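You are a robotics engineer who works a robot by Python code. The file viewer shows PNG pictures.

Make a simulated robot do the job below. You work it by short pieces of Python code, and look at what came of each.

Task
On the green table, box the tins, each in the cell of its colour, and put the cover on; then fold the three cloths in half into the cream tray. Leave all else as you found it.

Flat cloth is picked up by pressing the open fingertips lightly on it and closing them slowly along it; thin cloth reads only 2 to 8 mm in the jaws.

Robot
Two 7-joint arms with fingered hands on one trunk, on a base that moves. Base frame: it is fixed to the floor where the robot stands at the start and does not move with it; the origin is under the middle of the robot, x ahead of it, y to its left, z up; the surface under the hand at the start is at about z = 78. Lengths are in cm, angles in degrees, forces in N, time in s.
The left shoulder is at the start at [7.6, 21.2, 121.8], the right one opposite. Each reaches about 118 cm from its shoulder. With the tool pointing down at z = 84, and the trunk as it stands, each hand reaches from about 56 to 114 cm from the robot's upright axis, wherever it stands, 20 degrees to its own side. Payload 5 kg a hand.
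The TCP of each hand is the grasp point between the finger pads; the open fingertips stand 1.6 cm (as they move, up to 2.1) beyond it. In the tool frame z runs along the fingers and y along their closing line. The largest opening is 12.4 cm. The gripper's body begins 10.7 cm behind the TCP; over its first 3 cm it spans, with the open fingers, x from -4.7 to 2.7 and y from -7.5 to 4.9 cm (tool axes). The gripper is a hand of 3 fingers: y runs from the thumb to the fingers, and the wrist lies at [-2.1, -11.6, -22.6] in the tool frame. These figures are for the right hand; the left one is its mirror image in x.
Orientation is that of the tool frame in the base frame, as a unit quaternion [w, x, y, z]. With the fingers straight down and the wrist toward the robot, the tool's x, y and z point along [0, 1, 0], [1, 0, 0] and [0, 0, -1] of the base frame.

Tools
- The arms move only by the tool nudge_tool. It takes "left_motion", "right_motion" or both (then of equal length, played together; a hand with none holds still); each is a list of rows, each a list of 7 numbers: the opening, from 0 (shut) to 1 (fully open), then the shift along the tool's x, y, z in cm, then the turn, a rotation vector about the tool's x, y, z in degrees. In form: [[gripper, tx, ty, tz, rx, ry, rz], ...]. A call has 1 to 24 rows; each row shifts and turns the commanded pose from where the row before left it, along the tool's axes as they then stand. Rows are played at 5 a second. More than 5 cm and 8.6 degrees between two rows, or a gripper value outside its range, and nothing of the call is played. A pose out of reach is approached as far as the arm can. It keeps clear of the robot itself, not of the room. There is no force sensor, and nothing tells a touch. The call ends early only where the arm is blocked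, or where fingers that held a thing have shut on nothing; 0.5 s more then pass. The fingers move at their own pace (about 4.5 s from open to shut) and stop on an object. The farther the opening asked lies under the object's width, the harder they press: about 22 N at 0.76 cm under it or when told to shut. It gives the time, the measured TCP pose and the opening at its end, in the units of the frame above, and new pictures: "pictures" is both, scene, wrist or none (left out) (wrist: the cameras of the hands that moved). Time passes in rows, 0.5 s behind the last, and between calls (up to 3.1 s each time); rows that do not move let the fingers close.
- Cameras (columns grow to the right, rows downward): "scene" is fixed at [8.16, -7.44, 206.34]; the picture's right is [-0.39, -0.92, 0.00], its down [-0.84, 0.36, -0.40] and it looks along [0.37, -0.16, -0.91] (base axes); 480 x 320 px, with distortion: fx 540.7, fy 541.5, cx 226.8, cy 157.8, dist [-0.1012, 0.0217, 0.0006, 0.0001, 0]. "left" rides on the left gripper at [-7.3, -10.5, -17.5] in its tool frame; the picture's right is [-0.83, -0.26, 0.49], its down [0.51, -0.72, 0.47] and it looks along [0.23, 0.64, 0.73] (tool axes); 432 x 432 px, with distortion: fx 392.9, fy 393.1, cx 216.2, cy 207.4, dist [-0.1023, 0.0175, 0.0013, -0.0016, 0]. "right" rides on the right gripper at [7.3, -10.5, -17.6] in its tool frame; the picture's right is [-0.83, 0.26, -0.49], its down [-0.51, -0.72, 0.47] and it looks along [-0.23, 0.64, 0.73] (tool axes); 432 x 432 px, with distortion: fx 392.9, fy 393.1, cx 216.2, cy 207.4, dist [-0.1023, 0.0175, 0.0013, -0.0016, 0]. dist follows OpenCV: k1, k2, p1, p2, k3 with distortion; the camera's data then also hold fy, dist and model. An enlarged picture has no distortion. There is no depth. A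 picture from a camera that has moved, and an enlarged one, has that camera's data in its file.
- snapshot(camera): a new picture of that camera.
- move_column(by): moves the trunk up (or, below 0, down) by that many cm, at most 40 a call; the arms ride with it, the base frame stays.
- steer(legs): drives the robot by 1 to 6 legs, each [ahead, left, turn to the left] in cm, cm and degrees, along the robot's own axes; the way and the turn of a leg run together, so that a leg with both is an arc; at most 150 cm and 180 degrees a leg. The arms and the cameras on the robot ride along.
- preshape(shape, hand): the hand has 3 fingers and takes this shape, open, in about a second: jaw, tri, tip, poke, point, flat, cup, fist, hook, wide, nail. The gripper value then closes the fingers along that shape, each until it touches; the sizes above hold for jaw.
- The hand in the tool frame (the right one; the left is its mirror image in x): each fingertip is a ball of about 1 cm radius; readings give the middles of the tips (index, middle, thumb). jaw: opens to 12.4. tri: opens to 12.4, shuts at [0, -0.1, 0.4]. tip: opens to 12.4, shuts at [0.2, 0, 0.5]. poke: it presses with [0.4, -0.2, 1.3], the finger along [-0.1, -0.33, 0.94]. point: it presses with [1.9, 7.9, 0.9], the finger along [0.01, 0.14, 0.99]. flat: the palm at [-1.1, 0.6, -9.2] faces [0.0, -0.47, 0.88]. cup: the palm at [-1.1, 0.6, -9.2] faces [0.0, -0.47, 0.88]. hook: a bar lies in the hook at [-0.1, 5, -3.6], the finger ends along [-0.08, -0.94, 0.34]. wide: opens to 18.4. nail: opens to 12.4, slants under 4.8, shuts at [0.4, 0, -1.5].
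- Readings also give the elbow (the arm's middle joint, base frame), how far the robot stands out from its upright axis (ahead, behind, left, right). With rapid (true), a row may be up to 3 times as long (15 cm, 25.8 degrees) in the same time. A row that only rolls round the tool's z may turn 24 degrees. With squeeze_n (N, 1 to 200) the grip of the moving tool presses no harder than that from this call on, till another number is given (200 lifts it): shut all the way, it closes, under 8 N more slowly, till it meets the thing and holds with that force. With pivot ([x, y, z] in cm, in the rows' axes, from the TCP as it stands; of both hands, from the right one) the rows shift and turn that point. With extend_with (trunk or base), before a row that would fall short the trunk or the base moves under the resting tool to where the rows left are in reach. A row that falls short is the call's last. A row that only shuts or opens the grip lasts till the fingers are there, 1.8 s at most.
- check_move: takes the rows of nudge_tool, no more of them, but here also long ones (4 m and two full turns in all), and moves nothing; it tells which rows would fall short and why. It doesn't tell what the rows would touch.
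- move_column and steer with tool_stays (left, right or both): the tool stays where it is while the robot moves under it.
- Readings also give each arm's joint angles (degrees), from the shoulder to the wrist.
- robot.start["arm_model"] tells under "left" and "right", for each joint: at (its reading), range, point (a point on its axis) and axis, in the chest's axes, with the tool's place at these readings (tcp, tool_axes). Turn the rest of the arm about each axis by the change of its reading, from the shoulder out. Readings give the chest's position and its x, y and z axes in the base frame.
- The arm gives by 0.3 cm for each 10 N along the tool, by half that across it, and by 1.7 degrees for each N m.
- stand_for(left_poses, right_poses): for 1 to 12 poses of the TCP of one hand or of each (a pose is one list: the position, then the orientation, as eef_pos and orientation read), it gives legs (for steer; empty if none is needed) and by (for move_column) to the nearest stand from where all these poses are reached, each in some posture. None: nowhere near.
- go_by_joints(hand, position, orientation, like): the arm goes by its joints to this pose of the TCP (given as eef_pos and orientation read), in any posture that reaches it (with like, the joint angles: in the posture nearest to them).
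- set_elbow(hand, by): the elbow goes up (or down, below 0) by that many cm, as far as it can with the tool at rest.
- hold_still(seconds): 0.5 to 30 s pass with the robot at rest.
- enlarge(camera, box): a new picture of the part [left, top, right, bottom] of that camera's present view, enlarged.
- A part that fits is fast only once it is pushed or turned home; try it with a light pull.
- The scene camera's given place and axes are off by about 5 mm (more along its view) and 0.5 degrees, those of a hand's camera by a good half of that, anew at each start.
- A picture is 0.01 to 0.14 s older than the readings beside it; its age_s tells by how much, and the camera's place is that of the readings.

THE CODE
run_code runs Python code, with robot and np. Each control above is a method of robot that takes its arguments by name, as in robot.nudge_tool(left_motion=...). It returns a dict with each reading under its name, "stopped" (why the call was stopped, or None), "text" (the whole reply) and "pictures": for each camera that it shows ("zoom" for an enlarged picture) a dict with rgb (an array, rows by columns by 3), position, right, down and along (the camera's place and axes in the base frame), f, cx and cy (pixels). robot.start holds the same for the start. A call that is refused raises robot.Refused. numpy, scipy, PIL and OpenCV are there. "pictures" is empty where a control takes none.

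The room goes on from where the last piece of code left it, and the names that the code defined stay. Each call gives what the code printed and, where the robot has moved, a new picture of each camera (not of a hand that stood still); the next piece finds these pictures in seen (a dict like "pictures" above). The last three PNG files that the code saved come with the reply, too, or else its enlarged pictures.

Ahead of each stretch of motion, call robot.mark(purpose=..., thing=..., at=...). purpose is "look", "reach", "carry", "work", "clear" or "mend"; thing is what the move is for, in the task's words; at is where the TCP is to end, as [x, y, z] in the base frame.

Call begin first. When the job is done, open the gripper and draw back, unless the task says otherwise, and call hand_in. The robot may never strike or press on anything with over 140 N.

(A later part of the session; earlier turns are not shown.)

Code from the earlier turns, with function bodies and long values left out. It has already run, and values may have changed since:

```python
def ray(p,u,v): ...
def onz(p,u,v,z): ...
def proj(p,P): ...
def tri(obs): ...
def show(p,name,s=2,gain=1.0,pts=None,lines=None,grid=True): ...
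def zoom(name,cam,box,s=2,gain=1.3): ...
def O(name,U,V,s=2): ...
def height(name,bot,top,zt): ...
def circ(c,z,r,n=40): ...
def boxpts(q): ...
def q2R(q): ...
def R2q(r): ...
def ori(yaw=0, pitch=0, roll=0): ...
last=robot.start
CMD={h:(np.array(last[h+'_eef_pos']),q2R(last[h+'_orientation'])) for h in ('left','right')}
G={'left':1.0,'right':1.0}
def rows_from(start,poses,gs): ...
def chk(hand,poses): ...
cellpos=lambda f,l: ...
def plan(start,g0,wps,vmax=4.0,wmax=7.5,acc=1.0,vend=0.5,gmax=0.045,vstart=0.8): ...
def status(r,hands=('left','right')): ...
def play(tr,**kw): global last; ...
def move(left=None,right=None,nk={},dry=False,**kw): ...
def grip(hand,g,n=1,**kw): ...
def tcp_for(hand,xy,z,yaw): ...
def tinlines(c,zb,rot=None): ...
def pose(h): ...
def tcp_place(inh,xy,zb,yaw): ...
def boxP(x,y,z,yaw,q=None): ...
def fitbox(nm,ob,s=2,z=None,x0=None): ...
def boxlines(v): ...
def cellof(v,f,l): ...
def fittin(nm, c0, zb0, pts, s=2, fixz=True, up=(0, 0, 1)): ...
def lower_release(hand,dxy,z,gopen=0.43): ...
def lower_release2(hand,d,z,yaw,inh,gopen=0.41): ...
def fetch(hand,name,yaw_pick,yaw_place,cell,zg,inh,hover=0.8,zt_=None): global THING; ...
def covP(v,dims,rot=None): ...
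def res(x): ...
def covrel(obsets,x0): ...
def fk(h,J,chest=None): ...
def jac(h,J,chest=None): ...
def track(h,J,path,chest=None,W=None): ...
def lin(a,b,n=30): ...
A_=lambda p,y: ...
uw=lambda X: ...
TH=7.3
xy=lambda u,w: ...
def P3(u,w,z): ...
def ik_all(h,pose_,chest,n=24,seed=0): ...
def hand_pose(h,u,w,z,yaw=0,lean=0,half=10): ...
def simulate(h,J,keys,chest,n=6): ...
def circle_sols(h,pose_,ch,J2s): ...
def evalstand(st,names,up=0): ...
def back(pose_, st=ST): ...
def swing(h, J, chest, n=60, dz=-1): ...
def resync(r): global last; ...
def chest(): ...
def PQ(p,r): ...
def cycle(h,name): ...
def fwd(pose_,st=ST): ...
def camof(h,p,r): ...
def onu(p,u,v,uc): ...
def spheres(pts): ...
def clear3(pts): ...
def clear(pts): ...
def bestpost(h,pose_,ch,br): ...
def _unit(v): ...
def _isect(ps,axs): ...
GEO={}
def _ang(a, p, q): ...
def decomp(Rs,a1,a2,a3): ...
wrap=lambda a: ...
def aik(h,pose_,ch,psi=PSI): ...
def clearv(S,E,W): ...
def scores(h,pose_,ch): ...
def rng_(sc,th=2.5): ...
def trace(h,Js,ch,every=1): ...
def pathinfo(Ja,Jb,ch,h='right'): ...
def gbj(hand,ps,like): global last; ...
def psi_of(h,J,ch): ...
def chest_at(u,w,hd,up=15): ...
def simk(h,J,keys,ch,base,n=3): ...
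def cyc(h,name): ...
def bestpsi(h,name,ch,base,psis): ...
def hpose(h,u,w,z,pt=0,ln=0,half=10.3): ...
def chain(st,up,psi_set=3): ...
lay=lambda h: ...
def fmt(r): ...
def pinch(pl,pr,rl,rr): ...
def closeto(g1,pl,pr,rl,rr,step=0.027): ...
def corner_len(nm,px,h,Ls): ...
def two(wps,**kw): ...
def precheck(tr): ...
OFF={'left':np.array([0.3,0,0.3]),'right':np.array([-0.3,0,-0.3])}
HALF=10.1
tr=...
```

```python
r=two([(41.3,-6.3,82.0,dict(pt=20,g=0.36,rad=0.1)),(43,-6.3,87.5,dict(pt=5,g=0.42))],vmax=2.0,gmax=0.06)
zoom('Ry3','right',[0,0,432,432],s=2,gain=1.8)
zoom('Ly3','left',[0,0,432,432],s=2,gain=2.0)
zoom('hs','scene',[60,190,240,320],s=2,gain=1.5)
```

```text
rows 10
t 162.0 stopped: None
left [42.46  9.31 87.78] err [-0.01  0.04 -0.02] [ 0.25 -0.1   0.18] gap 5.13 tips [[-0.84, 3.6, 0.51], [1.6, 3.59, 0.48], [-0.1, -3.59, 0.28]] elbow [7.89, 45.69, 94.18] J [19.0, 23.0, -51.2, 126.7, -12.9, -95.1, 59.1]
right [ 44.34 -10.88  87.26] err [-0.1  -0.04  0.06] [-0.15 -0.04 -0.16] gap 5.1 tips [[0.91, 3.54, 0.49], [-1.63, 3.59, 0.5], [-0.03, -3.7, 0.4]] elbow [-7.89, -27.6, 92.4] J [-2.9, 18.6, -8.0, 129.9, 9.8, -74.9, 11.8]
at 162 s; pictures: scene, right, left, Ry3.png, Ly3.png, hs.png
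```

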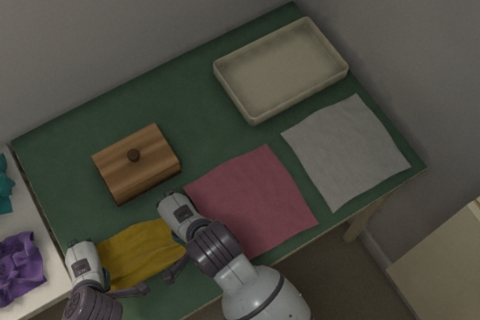

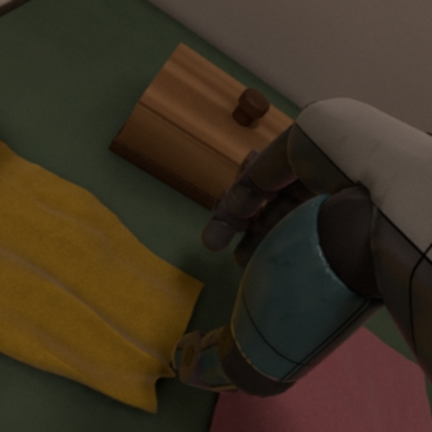

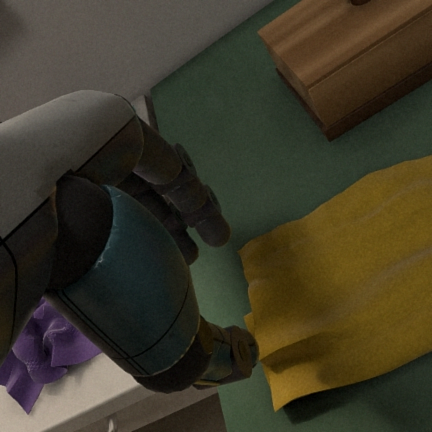

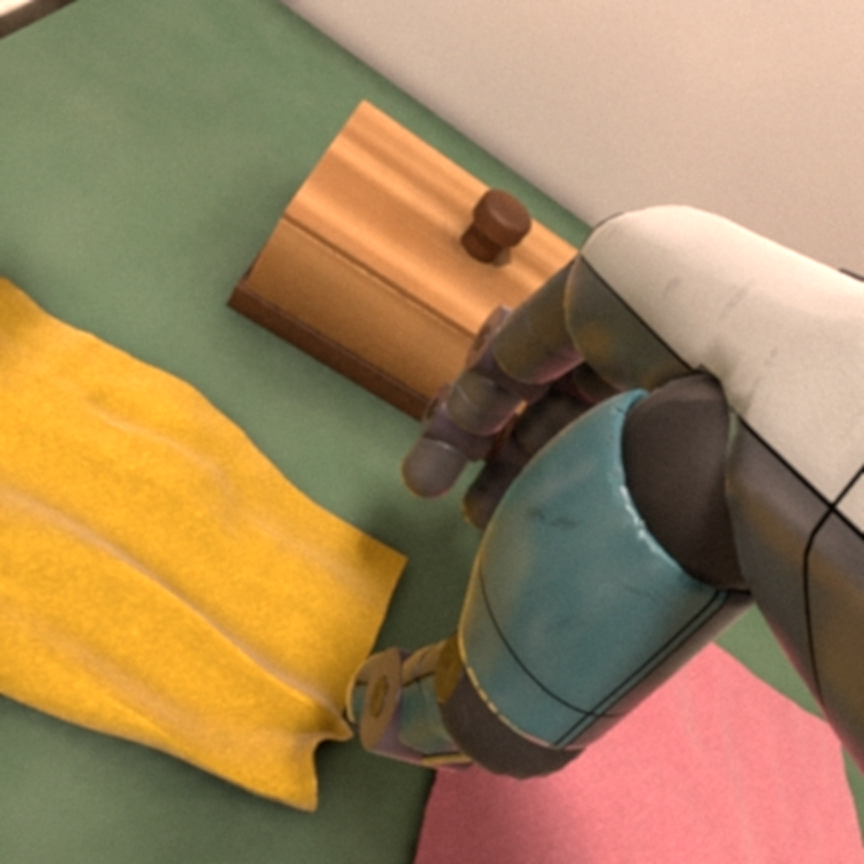

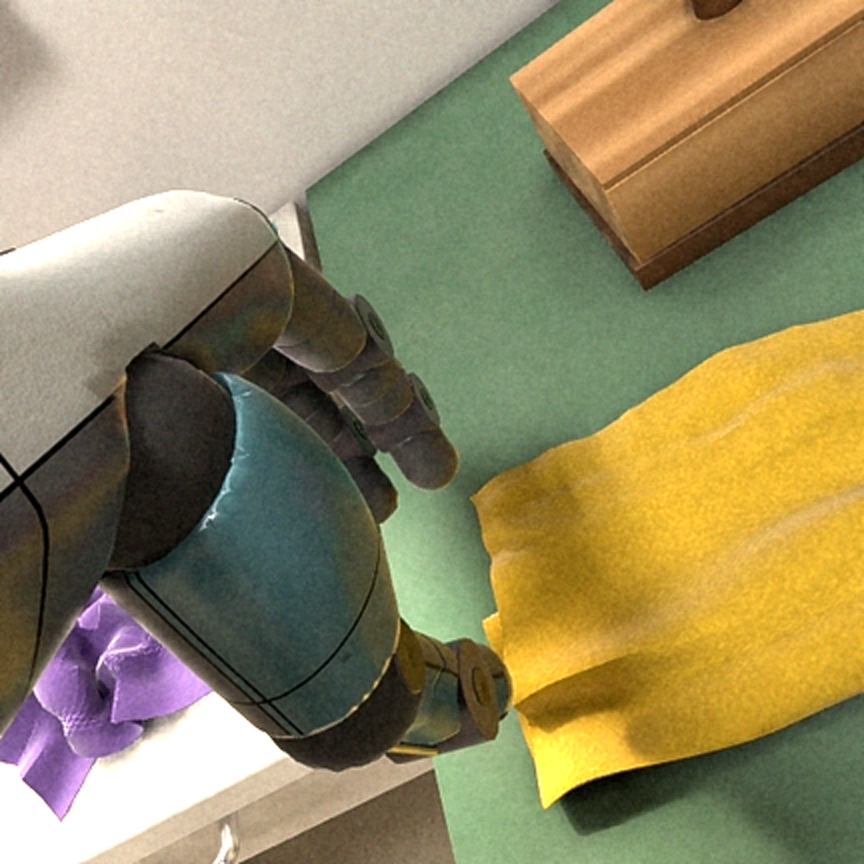

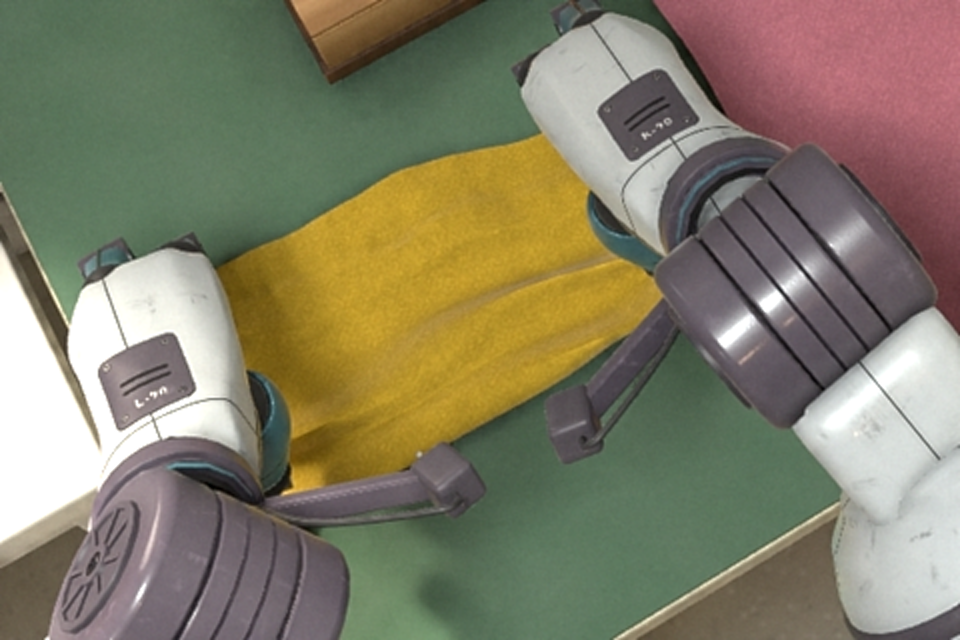

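```python
status(last)
print('L',[(k,uw(onz(*O('Ly3',*u),z)).round(1)) for k,u,z in [('top corner',(470,498),78.8),('low corner',(483,621),78.6),('fold end',(545,810),79.6),('fold',(720,750),79.3),('fold2',(863,692),79.3),('edge peak',(725,349),78.7),('ridge',(518,706),80.5)]])
print('R',[(k,uw(onz(*O('Ry3',*u),z)).round(1)) for k,u,z in [('top corner',(407,557),78.1),('fold end',(316,811),78.9),('ridge',(351,737),80.0),('fold',(150,748),78.7),('fold2',(0,692),78.7),('edge peak',(190,384),78.1)]])
for a,b,pa,pb in [('Ly3','hs',(725,349),(400,170))]:
    print(uw(onz(*O(b,*pb),78.3)))
zoom('Ly4','left',[200,210,400,432],s=2,gain=2.2)
zoom('Ry4','right',[30,230,230,430],s=2,gain=1.8)
```

```text
t 162.0 stopped: None
left [42.46  9.31 87.78] err [-0.01  0.04 -0.02] [ 0.25 -0.1   0.18] gap 5.13 tips [[-0.84, 3.6, 0.51], [1.6, 3.59, 0.48], [-0.1, -3.59, 0.28]] elbow [7.89, 45.69, 94.18] J [19.0, 23.0, -51.2, 126.7, -12.9, -95.1, 59.1]
right [ 44.34 -10.88  87.26] err [-0.1  -0.04  0.06] [-0.15 -0.04 -0.16] gap 5.1 tips [[0.91, 3.54, 0.49], [-1.63, 3.59, 0.5], [-0.03, -3.7, 0.4]] elbow [-7.89, -27.6, 92.4] J [-2.9, 18.6, -8.0, 129.9, 9.8, -74.9, 11.8]
L [('top corner', array([52. ,  4.9])), ('low corner', array([46.3,  6. ])), ('fold end', array([38.6,  5.5])), ('fold', array([38.2, -0.4])), ('fold2', array([38.2, -4.8])), ('edge peak', array([52.3, -7.9])), ('ridge', array([41.6,  5. ]))]
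R [('top corner', array([ 49., -19.])), ('fold end', array([ 37.9, -18.2])), ('ridge', array([ 40.1, -18.2])), ('fold', array([ 37.7, -12.5])), ('fold2', array([37.5, -7.8])), ('edge peak', array([51.3, -7.3]))]
[52.24 -7.67]
at 162 s; pictures: Ly4.png, Ry4.png
```

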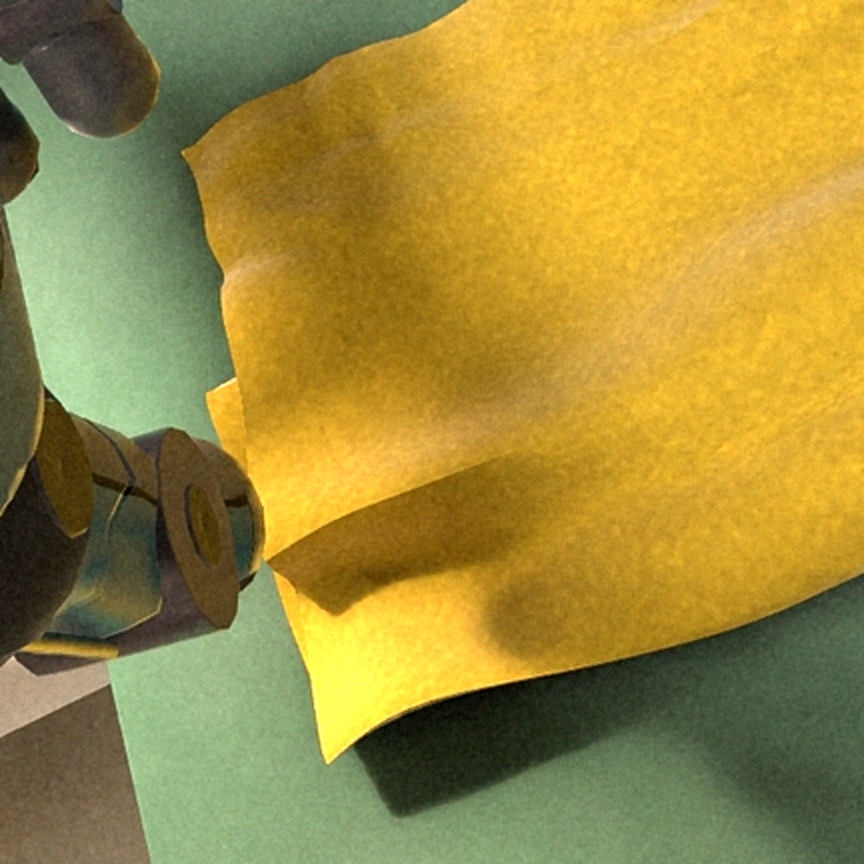

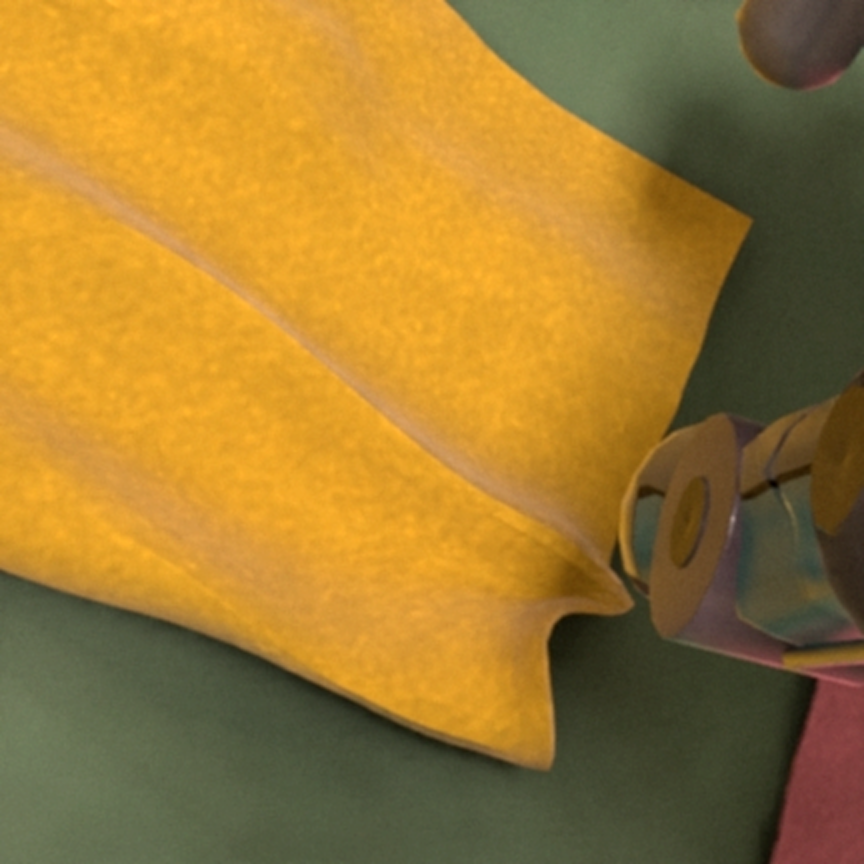

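```python
print([uw(onz(*O('Ly3',*u),78.6)).round(1) for u in [(520,466),(560,446),(600,432)]],[uw(onz(*O('Ry3',*u),78.0)).round(1) for u in [(370,537),(330,513),(290,482)]])
uL,wL,uR,wR=48.3,2.6,45.9,-16.6
robot.mark(purpose='reach',thing='yellow cloth',at=list(P3(uR,wR,79.25)))
tr=move(left=[dict(p=P3(uL,wL,83),r=ori(TH),g=0.34,rad=2),dict(p=P3(uL,wL,79.85),v=0.9)],right=[dict(p=P3(uR,wR,82.4),r=ori(TH),g=0.34,rad=2),dict(p=P3(uR,wR,79.25),v=0.9)],vmax=2.0,vend=0.3,dry=True)
c=robot.check_move(**{h+'_motion':rows_from(CMD[h],*tr[h]) for h in tr});print(c['text'])
if 'every row' in c['text']:
    play(tr)
    zoom('Ry3','right',[60,100,392,432],s=2,gain=1.8)
    zoom('Ly3','left',[80,100,412,432],s=2,gain=2.0)
```

```text
[array([52.4,  2.2]), array([52.2,  0.1]), array([51.8, -1.7])] [array([ 49. , -17.1]), array([ 49.1, -15.1]), array([ 49.5, -12.9])]
rows 8
every row is in reach
left fingertips at the last pose, as now bent (base frame): [[51.2, 8.3, 79.3], [50.9, 10.8, 79.3], [44.0, 8.3, 79.5]]
right fingertips at the last pose, as now bent (base frame): [[51.0, -9.3, 78.8], [51.4, -11.8, 78.8], [43.9, -11.2, 78.9]]
t 164.1 stopped: None
left [47.58  8.71 80.01] err [ 0.   -0.01  0.16] [-0.01  0.16  0.08] gap 4.15 tips [[-0.91, 3.04, 0.49], [1.55, 3.14, 0.54], [-0.01, -3.15, 0.43]] elbow [9.6, 43.9, 94.11] J [20.8, 20.7, -49.1, 113.0, -7.1, -86.6, 58.7]
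right [ 47.59 -10.7   79.39] err [-0.05 -0.07  0.14] [-0.01  0.16 -0.08] gap 4.29 tips [[0.89, 2.9, 0.5], [-1.63, 3.06, 0.62], [-0.04, -3.24, 0.19]] elbow [-5.0, -26.39, 91.9] J [0.8, 17.3, -10.3, 117.6, 10.0, -71.3, 10.5]
at 164 s; pictures: scene, right, left, Ry3.png, Ly3.png
```

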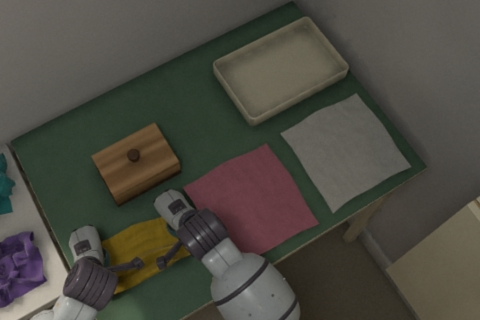

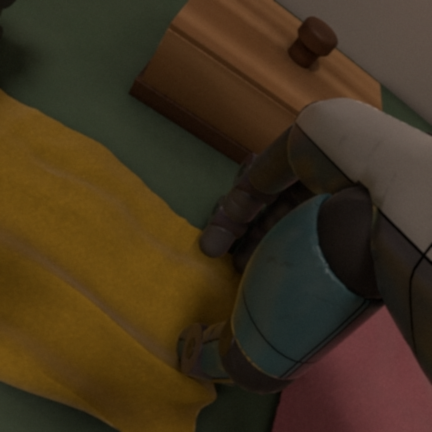

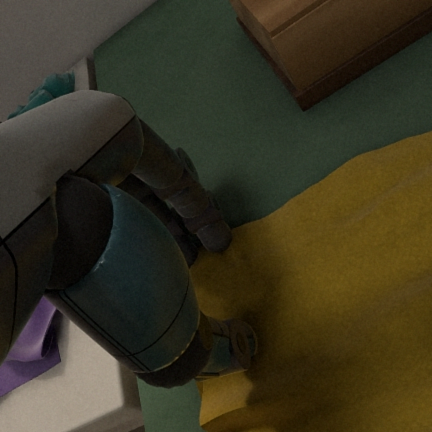

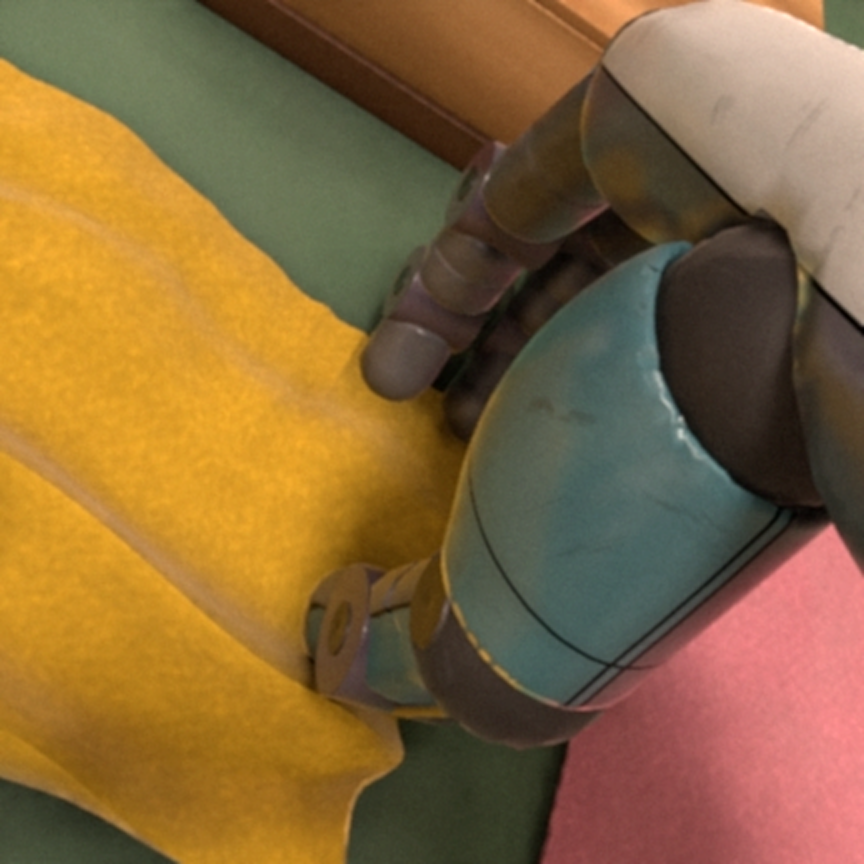

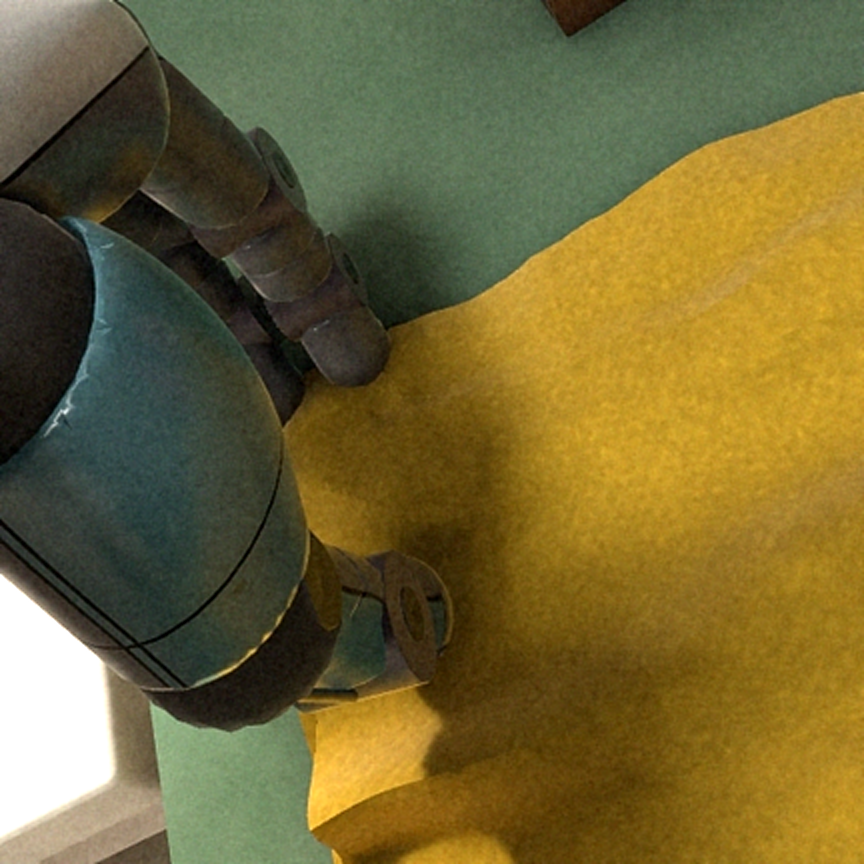

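```python
def pinch2(zl,zr,pt=0.0,ln=0.0,step=0.03):
    g0=G['left'];gs=list(np.arange(g0-step,0.105,-step))+[0.0,0.0]
    sh=[6.2*(g0-g) for g in gs[:-2]];tot=6.2*g0-0.15;sh+=[sh[-1]+(tot-sh[-1])*0.7,tot]
    tr={}
    for h,z in (('left',zl),('right',zr)):
        u,w=uw(CMD[h][0]);tr[h]=([(P3(u+s,w,z),ori(TH,pt,ln)) for s in sh],gs)
    return play(tr,squeeze_n=20)
robot.mark(purpose='work',thing='yellow cloth',at=list(P3(uR+2,wR,79.3)))
r=pinch2(79.92,79.3,pt=0.5)
zoom('Ry3','right',[60,100,392,432],s=2,gain=1.8)
zoom('Ly3','left',[80,100,412,432],s=2,gain=2.0)
zoom('hs','scene',[60,190,240,320],s=2,gain=1.5)
```

```text
t 166.6 stopped: None
left [49.49  8.99 79.94] err [-0.03  0.03  0.02] [-0.13  0.25  0.08] gap 0.9 tips [[-0.78, 0.96, 0.28], [1.49, 0.83, 0.17], [-0.02, -0.16, -0.11]] elbow [10.81, 43.9, 94.5] J [22.5, 20.6, -48.8, 111.1, -6.0, -85.4, 58.5]
right [ 49.5  -10.41  79.44] err [-0.08 -0.03  0.14] [ 0.22 -0.05 -0.08] gap 0.93 tips [[0.81, 1.09, 0.35], [-1.53, 1.1, 0.32], [0.09, -0.83, 0.11]] elbow [-3.3, -26.0, 91.69] J [3.0, 16.8, -10.6, 115.5, 10.1, -70.7, 10.3]
at 167 s; pictures: scene, right, left, Ry3.png, Ly3.png, hs.png
```

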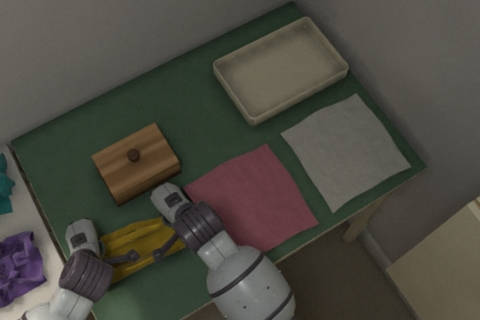

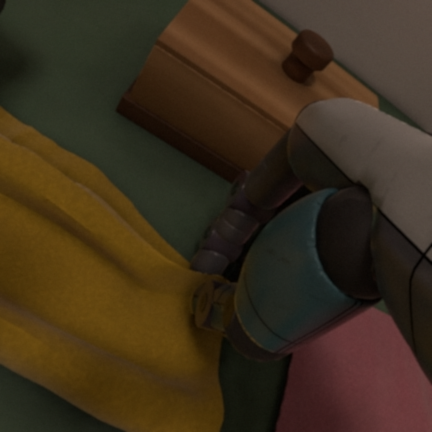

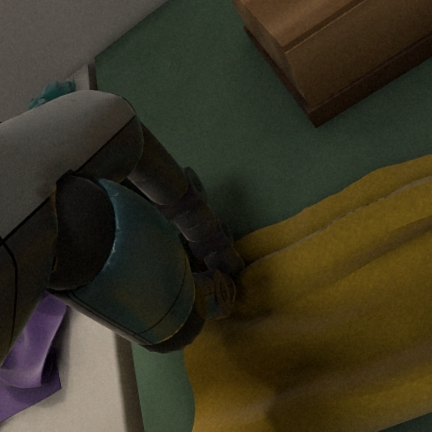

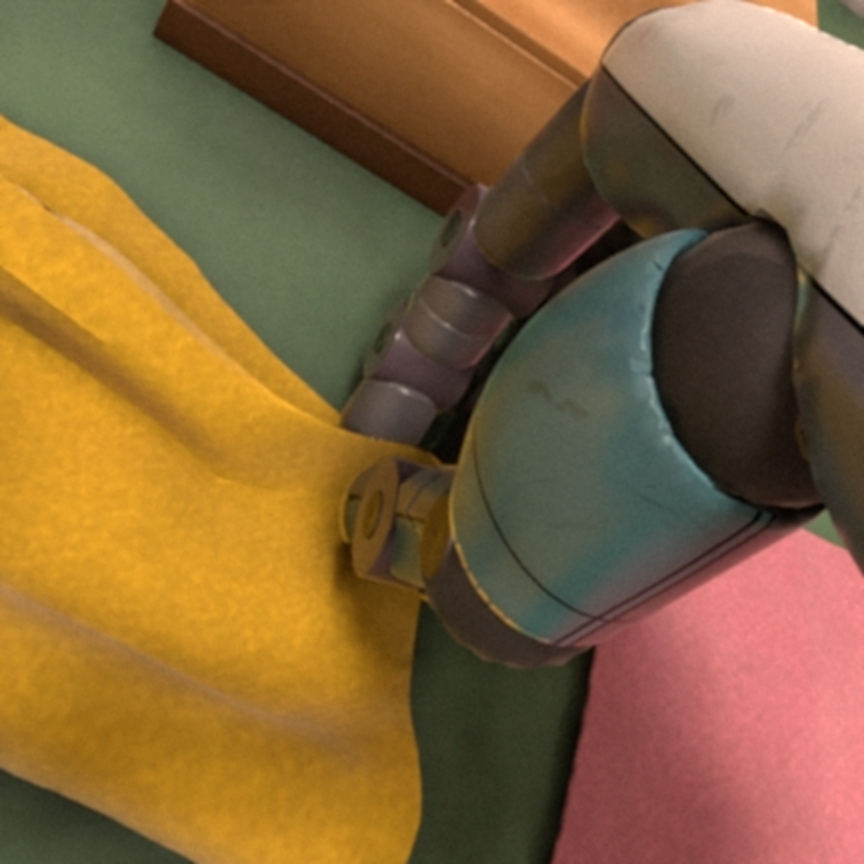

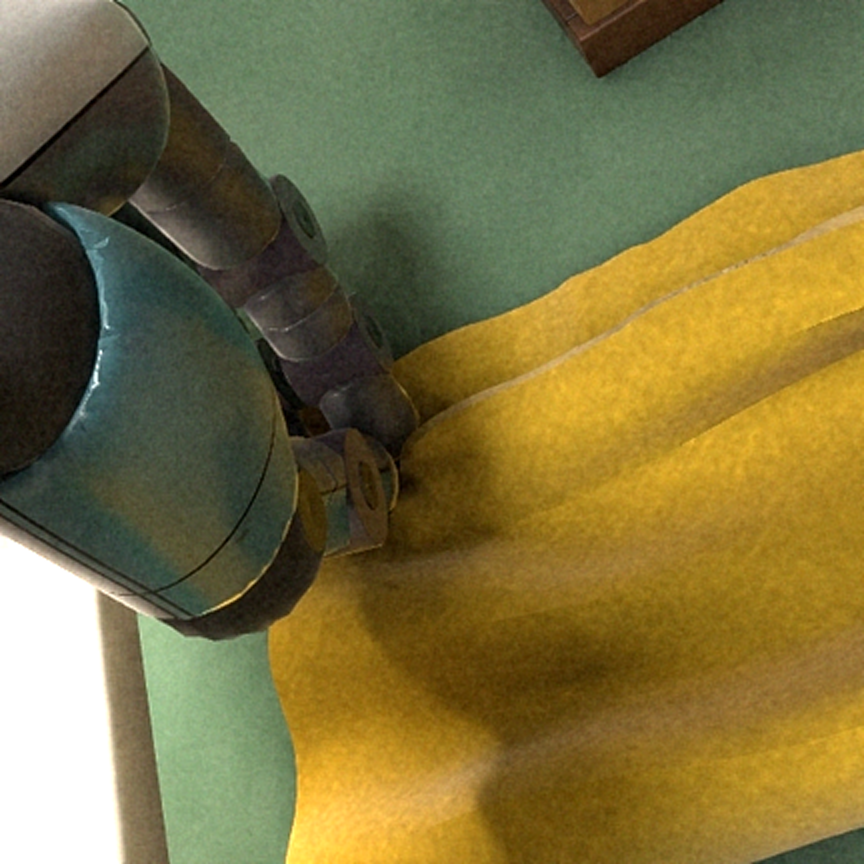

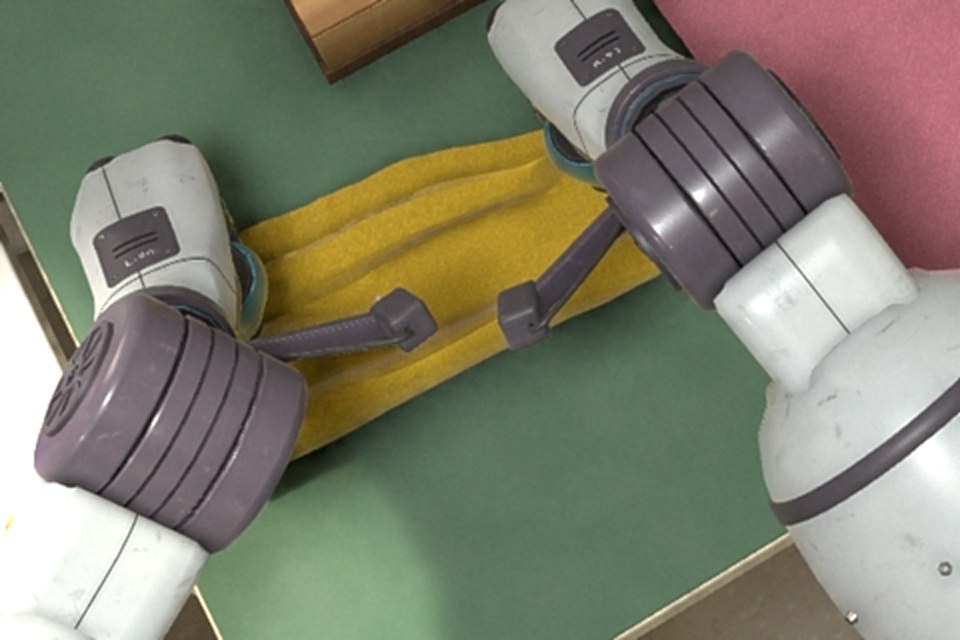

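```python
try:
    r=move(left=[dict(p=CMD['left'][0]+[0,0,3.0])],right=[dict(p=CMD['right'][0]+[0,0,3.0])],vmax=1.0,vstart=0.5)
except RuntimeError as e: print(e)
zoom('Ry3','right',[60,100,392,432],s=2,gain=1.8)
zoom('Ly3','left',[80,100,412,432],s=2,gain=2.0)
zoom('hs','scene',[60,190,240,320],s=2,gain=1.5)
```

```text
rows 4
t: 168.3
left_eef_pos: [49.56, 8.97, 82.88]
left_orientation: [0.001, 0.66, 0.751, 0.001]
left_finger_gap: 0.0
left_shape: jaw
left_fingertips: [[-0.86, 0.7, 0.49], [1.46, 0.55, 0.37], [0.17, -0.63, 0.28]]
left_joint angles: [23.4, 20.4, -47.8, 113.8, -5.0, -88.8, 57.1]
left_elbow: [11.59, 43.69, 94.69]
right_eef_pos: [49.61, -10.44, 82.36]
right_orientation: [0.002, 0.661, 0.75, 0.005]
right_finger_gap: 0.7
right_shape: jaw
right_fingertips: [[0.92, 1.15, 0.35], [-1.47, 1.01, 0.3], [0.11, -0.68, 0.17]]
right_joint angles: [4.1, 17.2, -10.3, 118.4, 10.8, -74.5, 10.7]
right_elbow: [-2.41, -26.3, 91.8]
left joints allow a turn about the tool's z of: [260.0, -70.0]
right joints allow a turn about the tool's z of: [40.0, -230.0]
trunk travel left (down, up): [-56.3, 0.1]
robot x, y, heading: [-4.0, 8.07, 0.2]
stands out: [60.0, 26.0, 44.0, 43.0]
chest position: [-5.75, 8.37, 138.08]
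chest axes: [[0.9928, 0.0012, -0.1196], [-0.0012, 1.0, 0.0], [0.1196, 0.0001, 0.9928]]
stopped in row 4 (left hand): the held thing left the tool; the commanded pose is now the measured one
t 168.3 stopped: stopped in row 4 (left hand): the held thing left the tool; the commanded pose is now the measured one
left [49.56  8.97 82.88] err [ 0.04  0.01 -0.04] [-0.05  0.33  0.08] gap 0.0 tips [[-0.86, 0.7, 0.49], [1.46, 0.55, 0.37], [0.17, -0.63, 0.28]] elbow [11.59, 43.69, 94.69] J [23.4, 20.4, -47.8, 113.8, -5.0, -88.8, 57.1]
right [ 49.61 -10.44  82.36] err [ 0.03 -0.06  0.06] [ 0.22 -0.05 -0.08] gap 0.7 tips [[0.92, 1.15, 0.35], [-1.47, 1.01, 0.3], [0.11, -0.68, 0.17]] elbow [-2.41, -26.3, 91.8] J [4.1, 17.2, -10.3, 118.4, 10.8, -74.5, 10.7]
stopped
at 169 s; pictures: scene, right, left, Ry3.png, Ly3.png, hs.png
```

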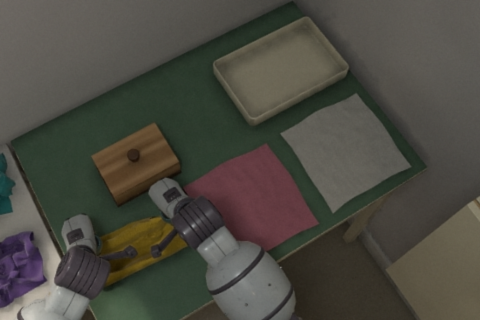

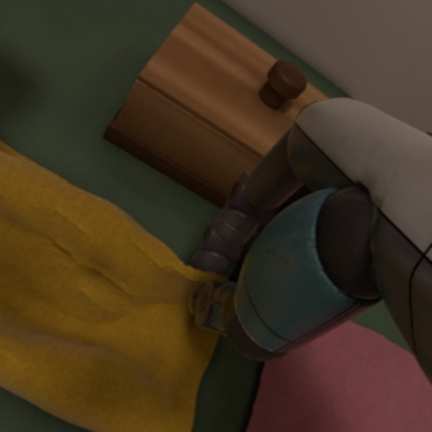

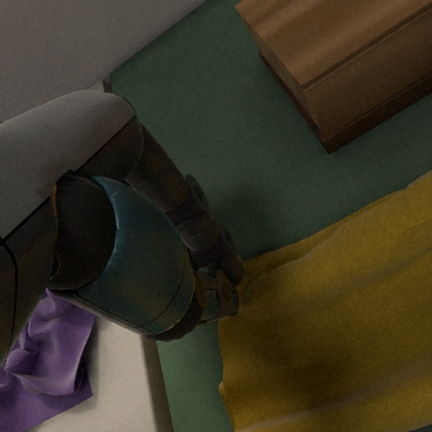

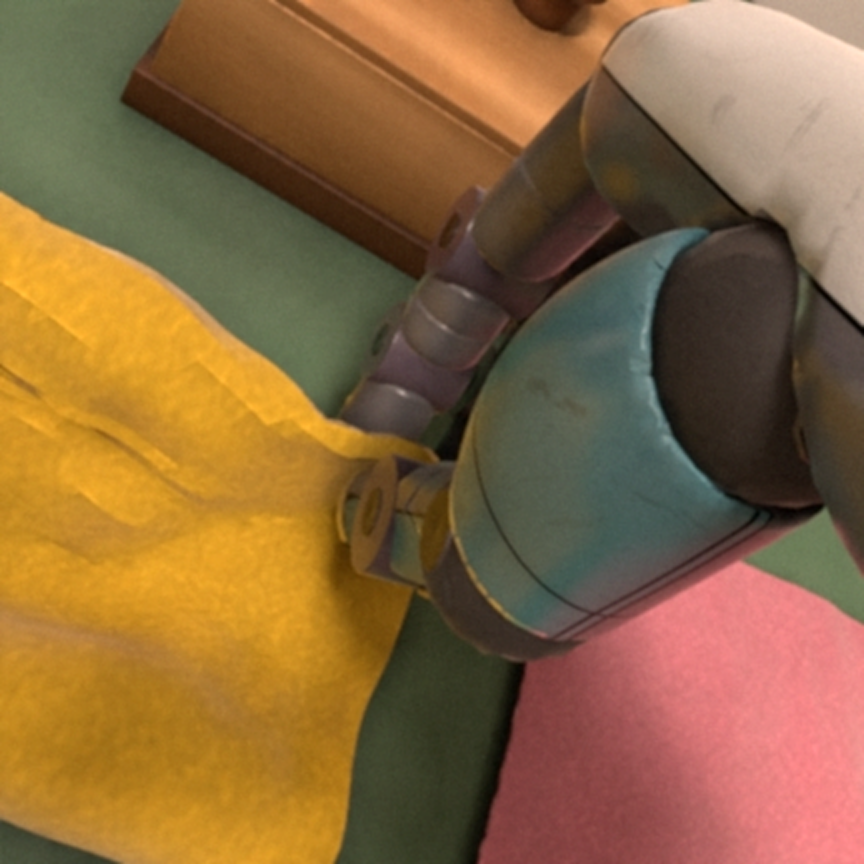

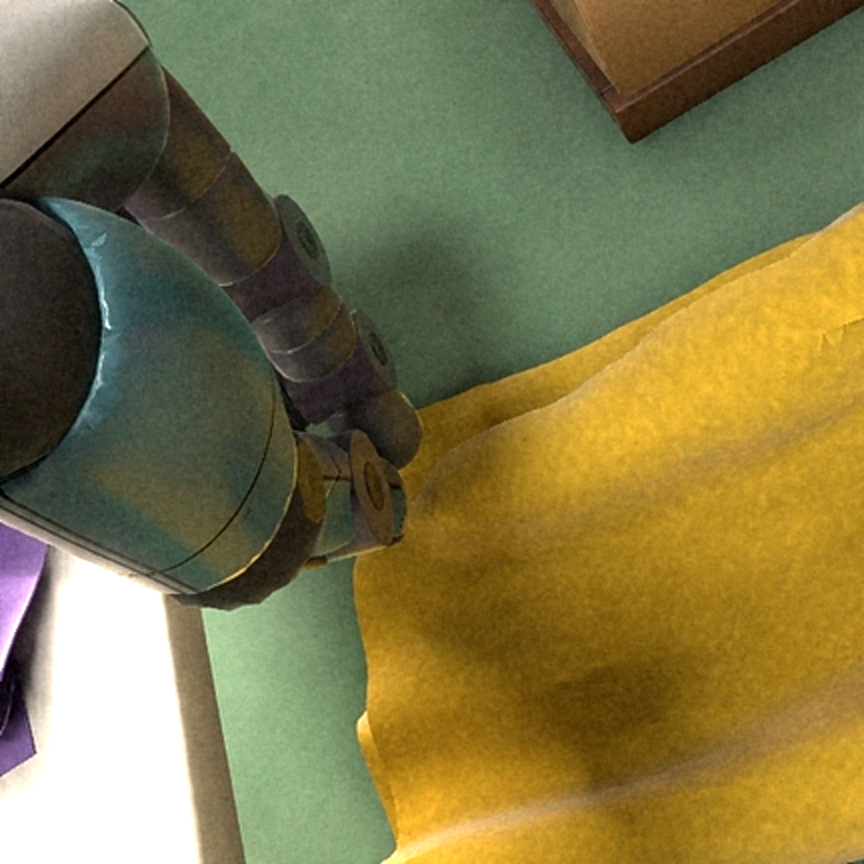

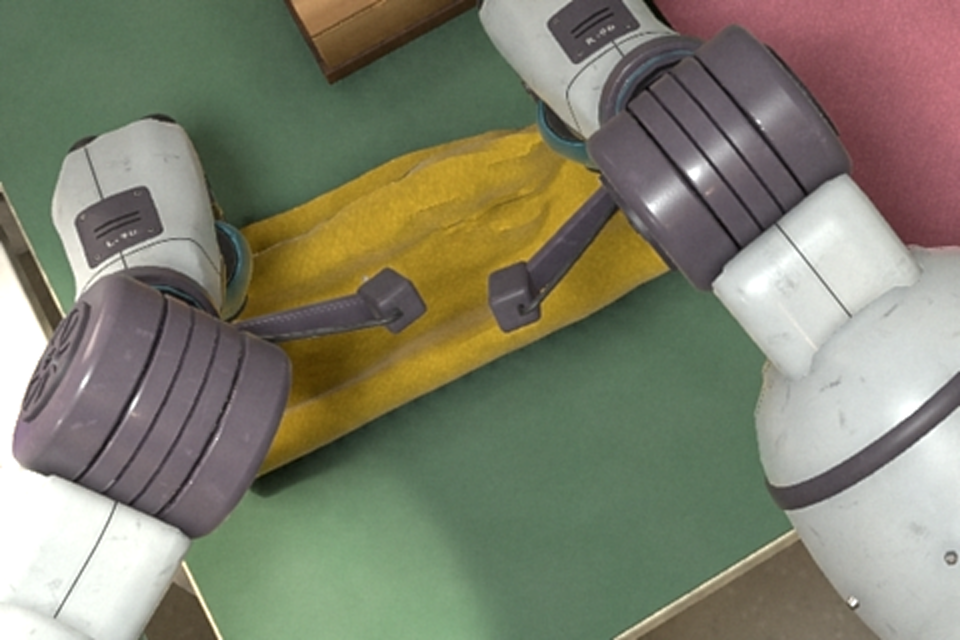

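```python
print(CMD,G)
s=robot.snapshot(camera='scene')
print(s['text'])
```

```text
{'left': (array([49.56,  8.97, 82.88]), Rotation.from_matrix(array([[-0.13,  0.99,  0.  ],
                            [ 0.99,  0.13,  0.  ],
                            [-0.  ,  0.  , -1.  ]]))), 'right': (array([ 49.61, -10.44,  82.36]), Rotation.from_matrix(array([[-0.13,  0.99,  0.01],
                            [ 0.99,  0.13,  0.  ],
                            [ 0.  ,  0.01, -1.  ]])))} {'left': np.float64(0.0), 'right': np.float64(0.0)}
taken
at 169 s; pictures: none, as the robot has not moved
```

```python
zoom('Sy4','scene',[60,170,260,320],2)
zoom('Ly4','left',[0,0,432,432],2)
zoom('Ry4','right',[0,0,432,432],2)
print(last['text'])
```

```text
t: 168.3
left_eef_pos: [49.56, 8.97, 82.88]
left_orientation: [0.001, 0.66, 0.751, 0.001]
left_finger_gap: 0.0
left_shape: jaw
left_fingertips: [[-0.86, 0.7, 0.49], [1.46, 0.55, 0.37], [0.17, -0.63, 0.28]]
left_joint angles: [23.4, 20.4, -47.8, 113.8, -5.0, -88.8, 57.1]
left_elbow: [11.59, 43.69, 94.69]
right_eef_pos: [49.61, -10.44, 82.36]
right_orientation: [0.002, 0.661, 0.75, 0.005]
right_finger_gap: 0.7
right_shape: jaw
right_fingertips: [[0.92, 1.15, 0.35], [-1.47, 1.01, 0.3], [0.11, -0.68, 0.17]]
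right_joint angles: [4.1, 17.2, -10.3, 118.4, 10.8, -74.5, 10.7]
right_elbow: [-2.41, -26.3, 91.8]
left joints allow a turn about the tool's z of: [260.0, -70.0]
right joints allow a turn about the tool's z of: [40.0, -230.0]
trunk travel left (down, up): [-56.3, 0.1]
robot x, y, heading: [-4.0, 8.07, 0.2]
stands out: [60.0, 26.0, 44.0, 43.0]
chest position: [-5.75, 8.37, 138.08]
chest axes: [[0.9928, 0.0012, -0.1196], [-0.0012, 1.0, 0.0], [0.1196, 0.0001, 0.9928]]
stopped in row 4 (left hand): the held thing left the tool; the commanded pose is now the measured one
at 169 s; pictures: Sy4.png, Ly4.png, Ry4.png
```

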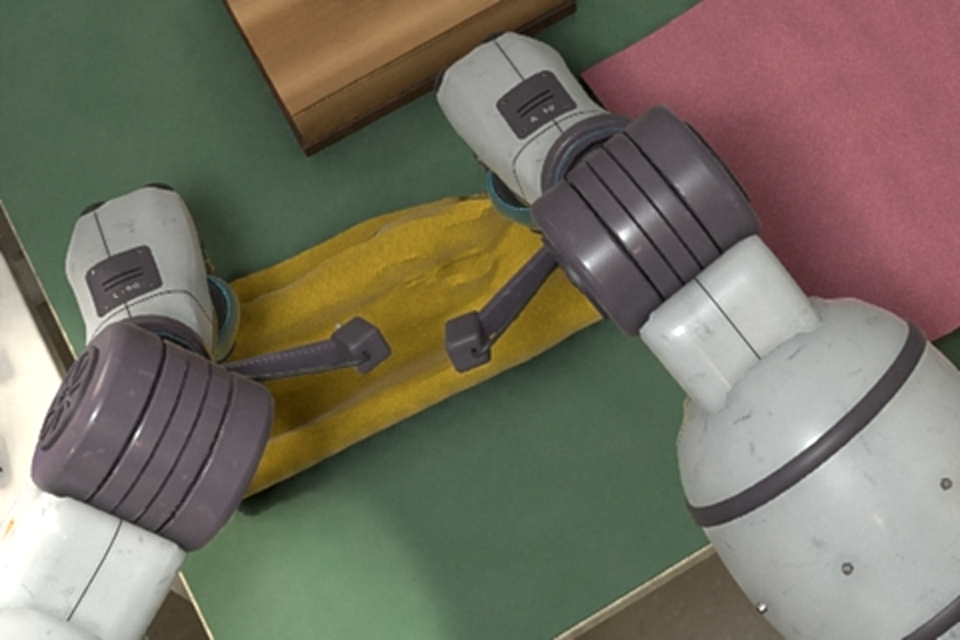

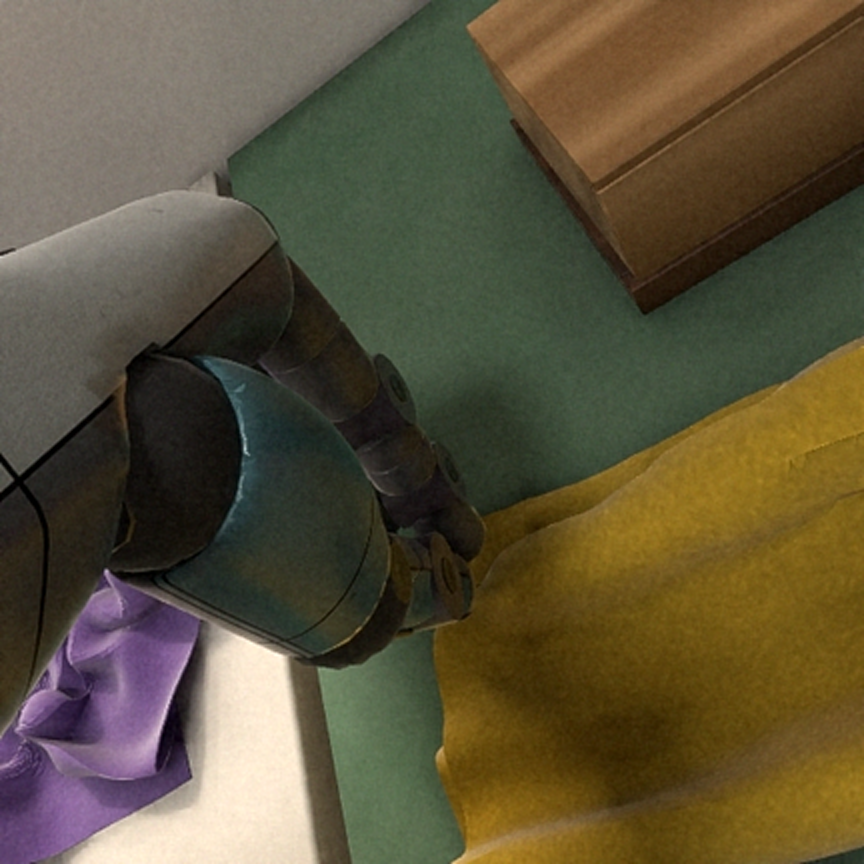

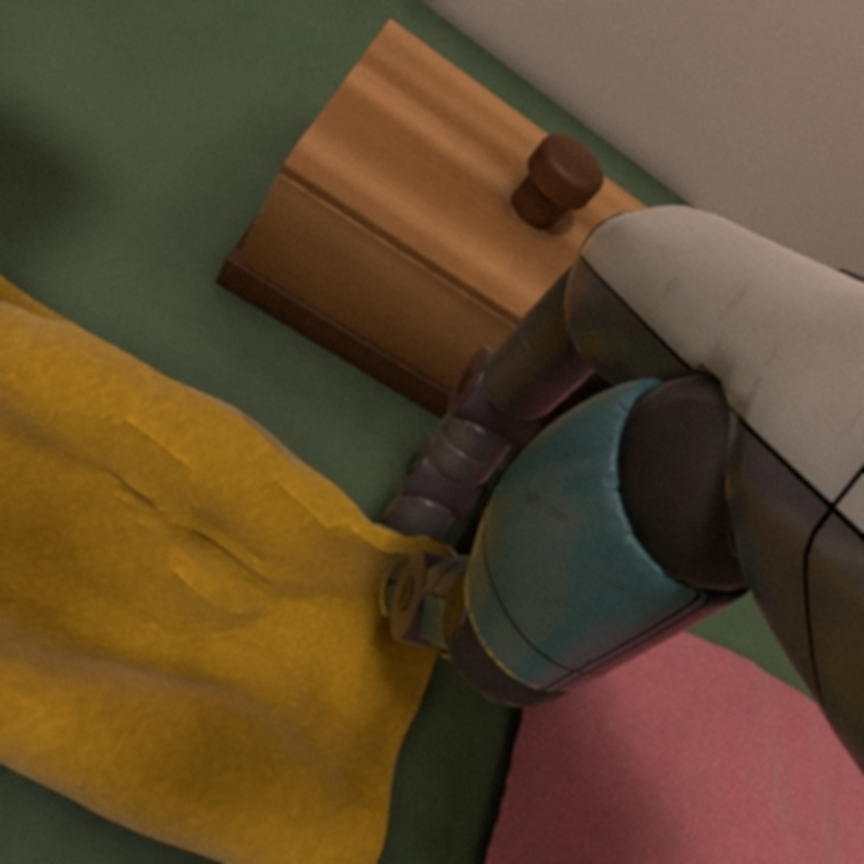

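```python
for nm,pts in dict(far=[(487,513),(560,490),(640,458),(720,412),(775,385)],ridge=[(478,585),(500,552),(560,527),(620,495),(660,458),(720,425),(790,378),(860,340)],left=[(437,635),(438,700),(441,745),(436,765),(450,800),(465,845)],fold=[(455,862),(600,815),(750,775),(860,740)],dark=[(600,578),(700,545),(860,488)]).items():
    for z in (78.7,80.0):
        print(nm,z,[tuple(uw(onz(*O('Ly4',*p),z)).round(1)) for p in pts])
print(uw(CMD['left'][0]),uw(CMD['right'][0]))
zoom('Ly4b','left',[170,200,370,400],2,1.8)
```

```text
far 78.7 [(np.float64(53.6), np.float64(1.5)), (np.float64(53.0), np.float64(-1.2)), (np.float64(52.6), np.float64(-4.1)), (np.float64(52.6), np.float64(-7.0)), (np.float64(52.5), np.float64(-8.8))]
far 80.0 [(np.float64(52.7), np.float64(1.1)), (np.float64(52.2), np.float64(-1.4)), (np.float64(51.8), np.float64(-4.1)), (np.float64(51.9), np.float64(-6.8)), (np.float64(51.8), np.float64(-8.5))]
ridge 78.7 [(np.float64(51.2), np.float64(2.7)), (np.float64(51.9), np.float64(1.6)), (np.float64(51.7), np.float64(-0.7)), (np.float64(51.7), np.float64(-2.9)), (np.float64(52.2), np.float64(-4.6)), (np.float64(52.2), np.float64(-6.7)), (np.float64(52.5), np.float64(-9.3)), (np.float64(52.5), np.float64(-11.5))]
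ridge 80.0 [(np.float64(50.6), np.float64(2.3)), (np.float64(51.2), np.float64(1.2)), (np.float64(51.0), np.float64(-0.9)), (np.float64(51.0), np.float64(-3.0)), (np.float64(51.5), np.float64(-4.6)), (np.float64(51.5), np.float64(-6.6)), (np.float64(51.7), np.float64(-9.0)), (np.float64(51.7), np.float64(-11.1))]
left 78.7 [(np.float64(50.3), np.float64(4.7)), (np.float64(48.3), np.float64(5.3)), (np.float64(47.0), np.float64(5.6)), (np.float64(46.5), np.float64(5.9)), (np.float64(45.4), np.float64(5.7)), (np.float64(44.2), np.float64(5.6))]
left 80.0 [(np.float64(49.7), np.float64(4.1)), (np.float64(47.8), np.float64(4.7)), (np.float64(46.6), np.float64(4.9)), (np.float64(46.1), np.float64(5.3)), (np.float64(45.1), np.float64(5.1)), (np.float64(43.9), np.float64(5.0))]
fold 78.7 [(np.float64(43.9), np.float64(6.1)), (np.float64(43.5), np.float64(1.5)), (np.float64(43.1), np.float64(-2.5)), (np.float64(42.8), np.float64(-5.2))]
fold 80.0 [(np.float64(43.6), np.float64(5.4)), (np.float64(43.3), np.float64(1.2)), (np.float64(42.9), np.float64(-2.6)), (np.float64(42.7), np.float64(-5.2))]
dark 78.7 [(np.float64(49.5), np.float64(-1.2)), (np.float64(49.0), np.float64(-4.3)), (np.float64(48.4), np.float64(-8.8))]
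dark 80.0 [(np.float64(48.9), np.float64(-1.4)), (np.float64(48.4), np.float64(-4.3)), (np.float64(47.9), np.float64(-8.6))]
[50.3  2.6] [ 47.88 -16.66]
at 169 s; pictures: Ly4b.png
```

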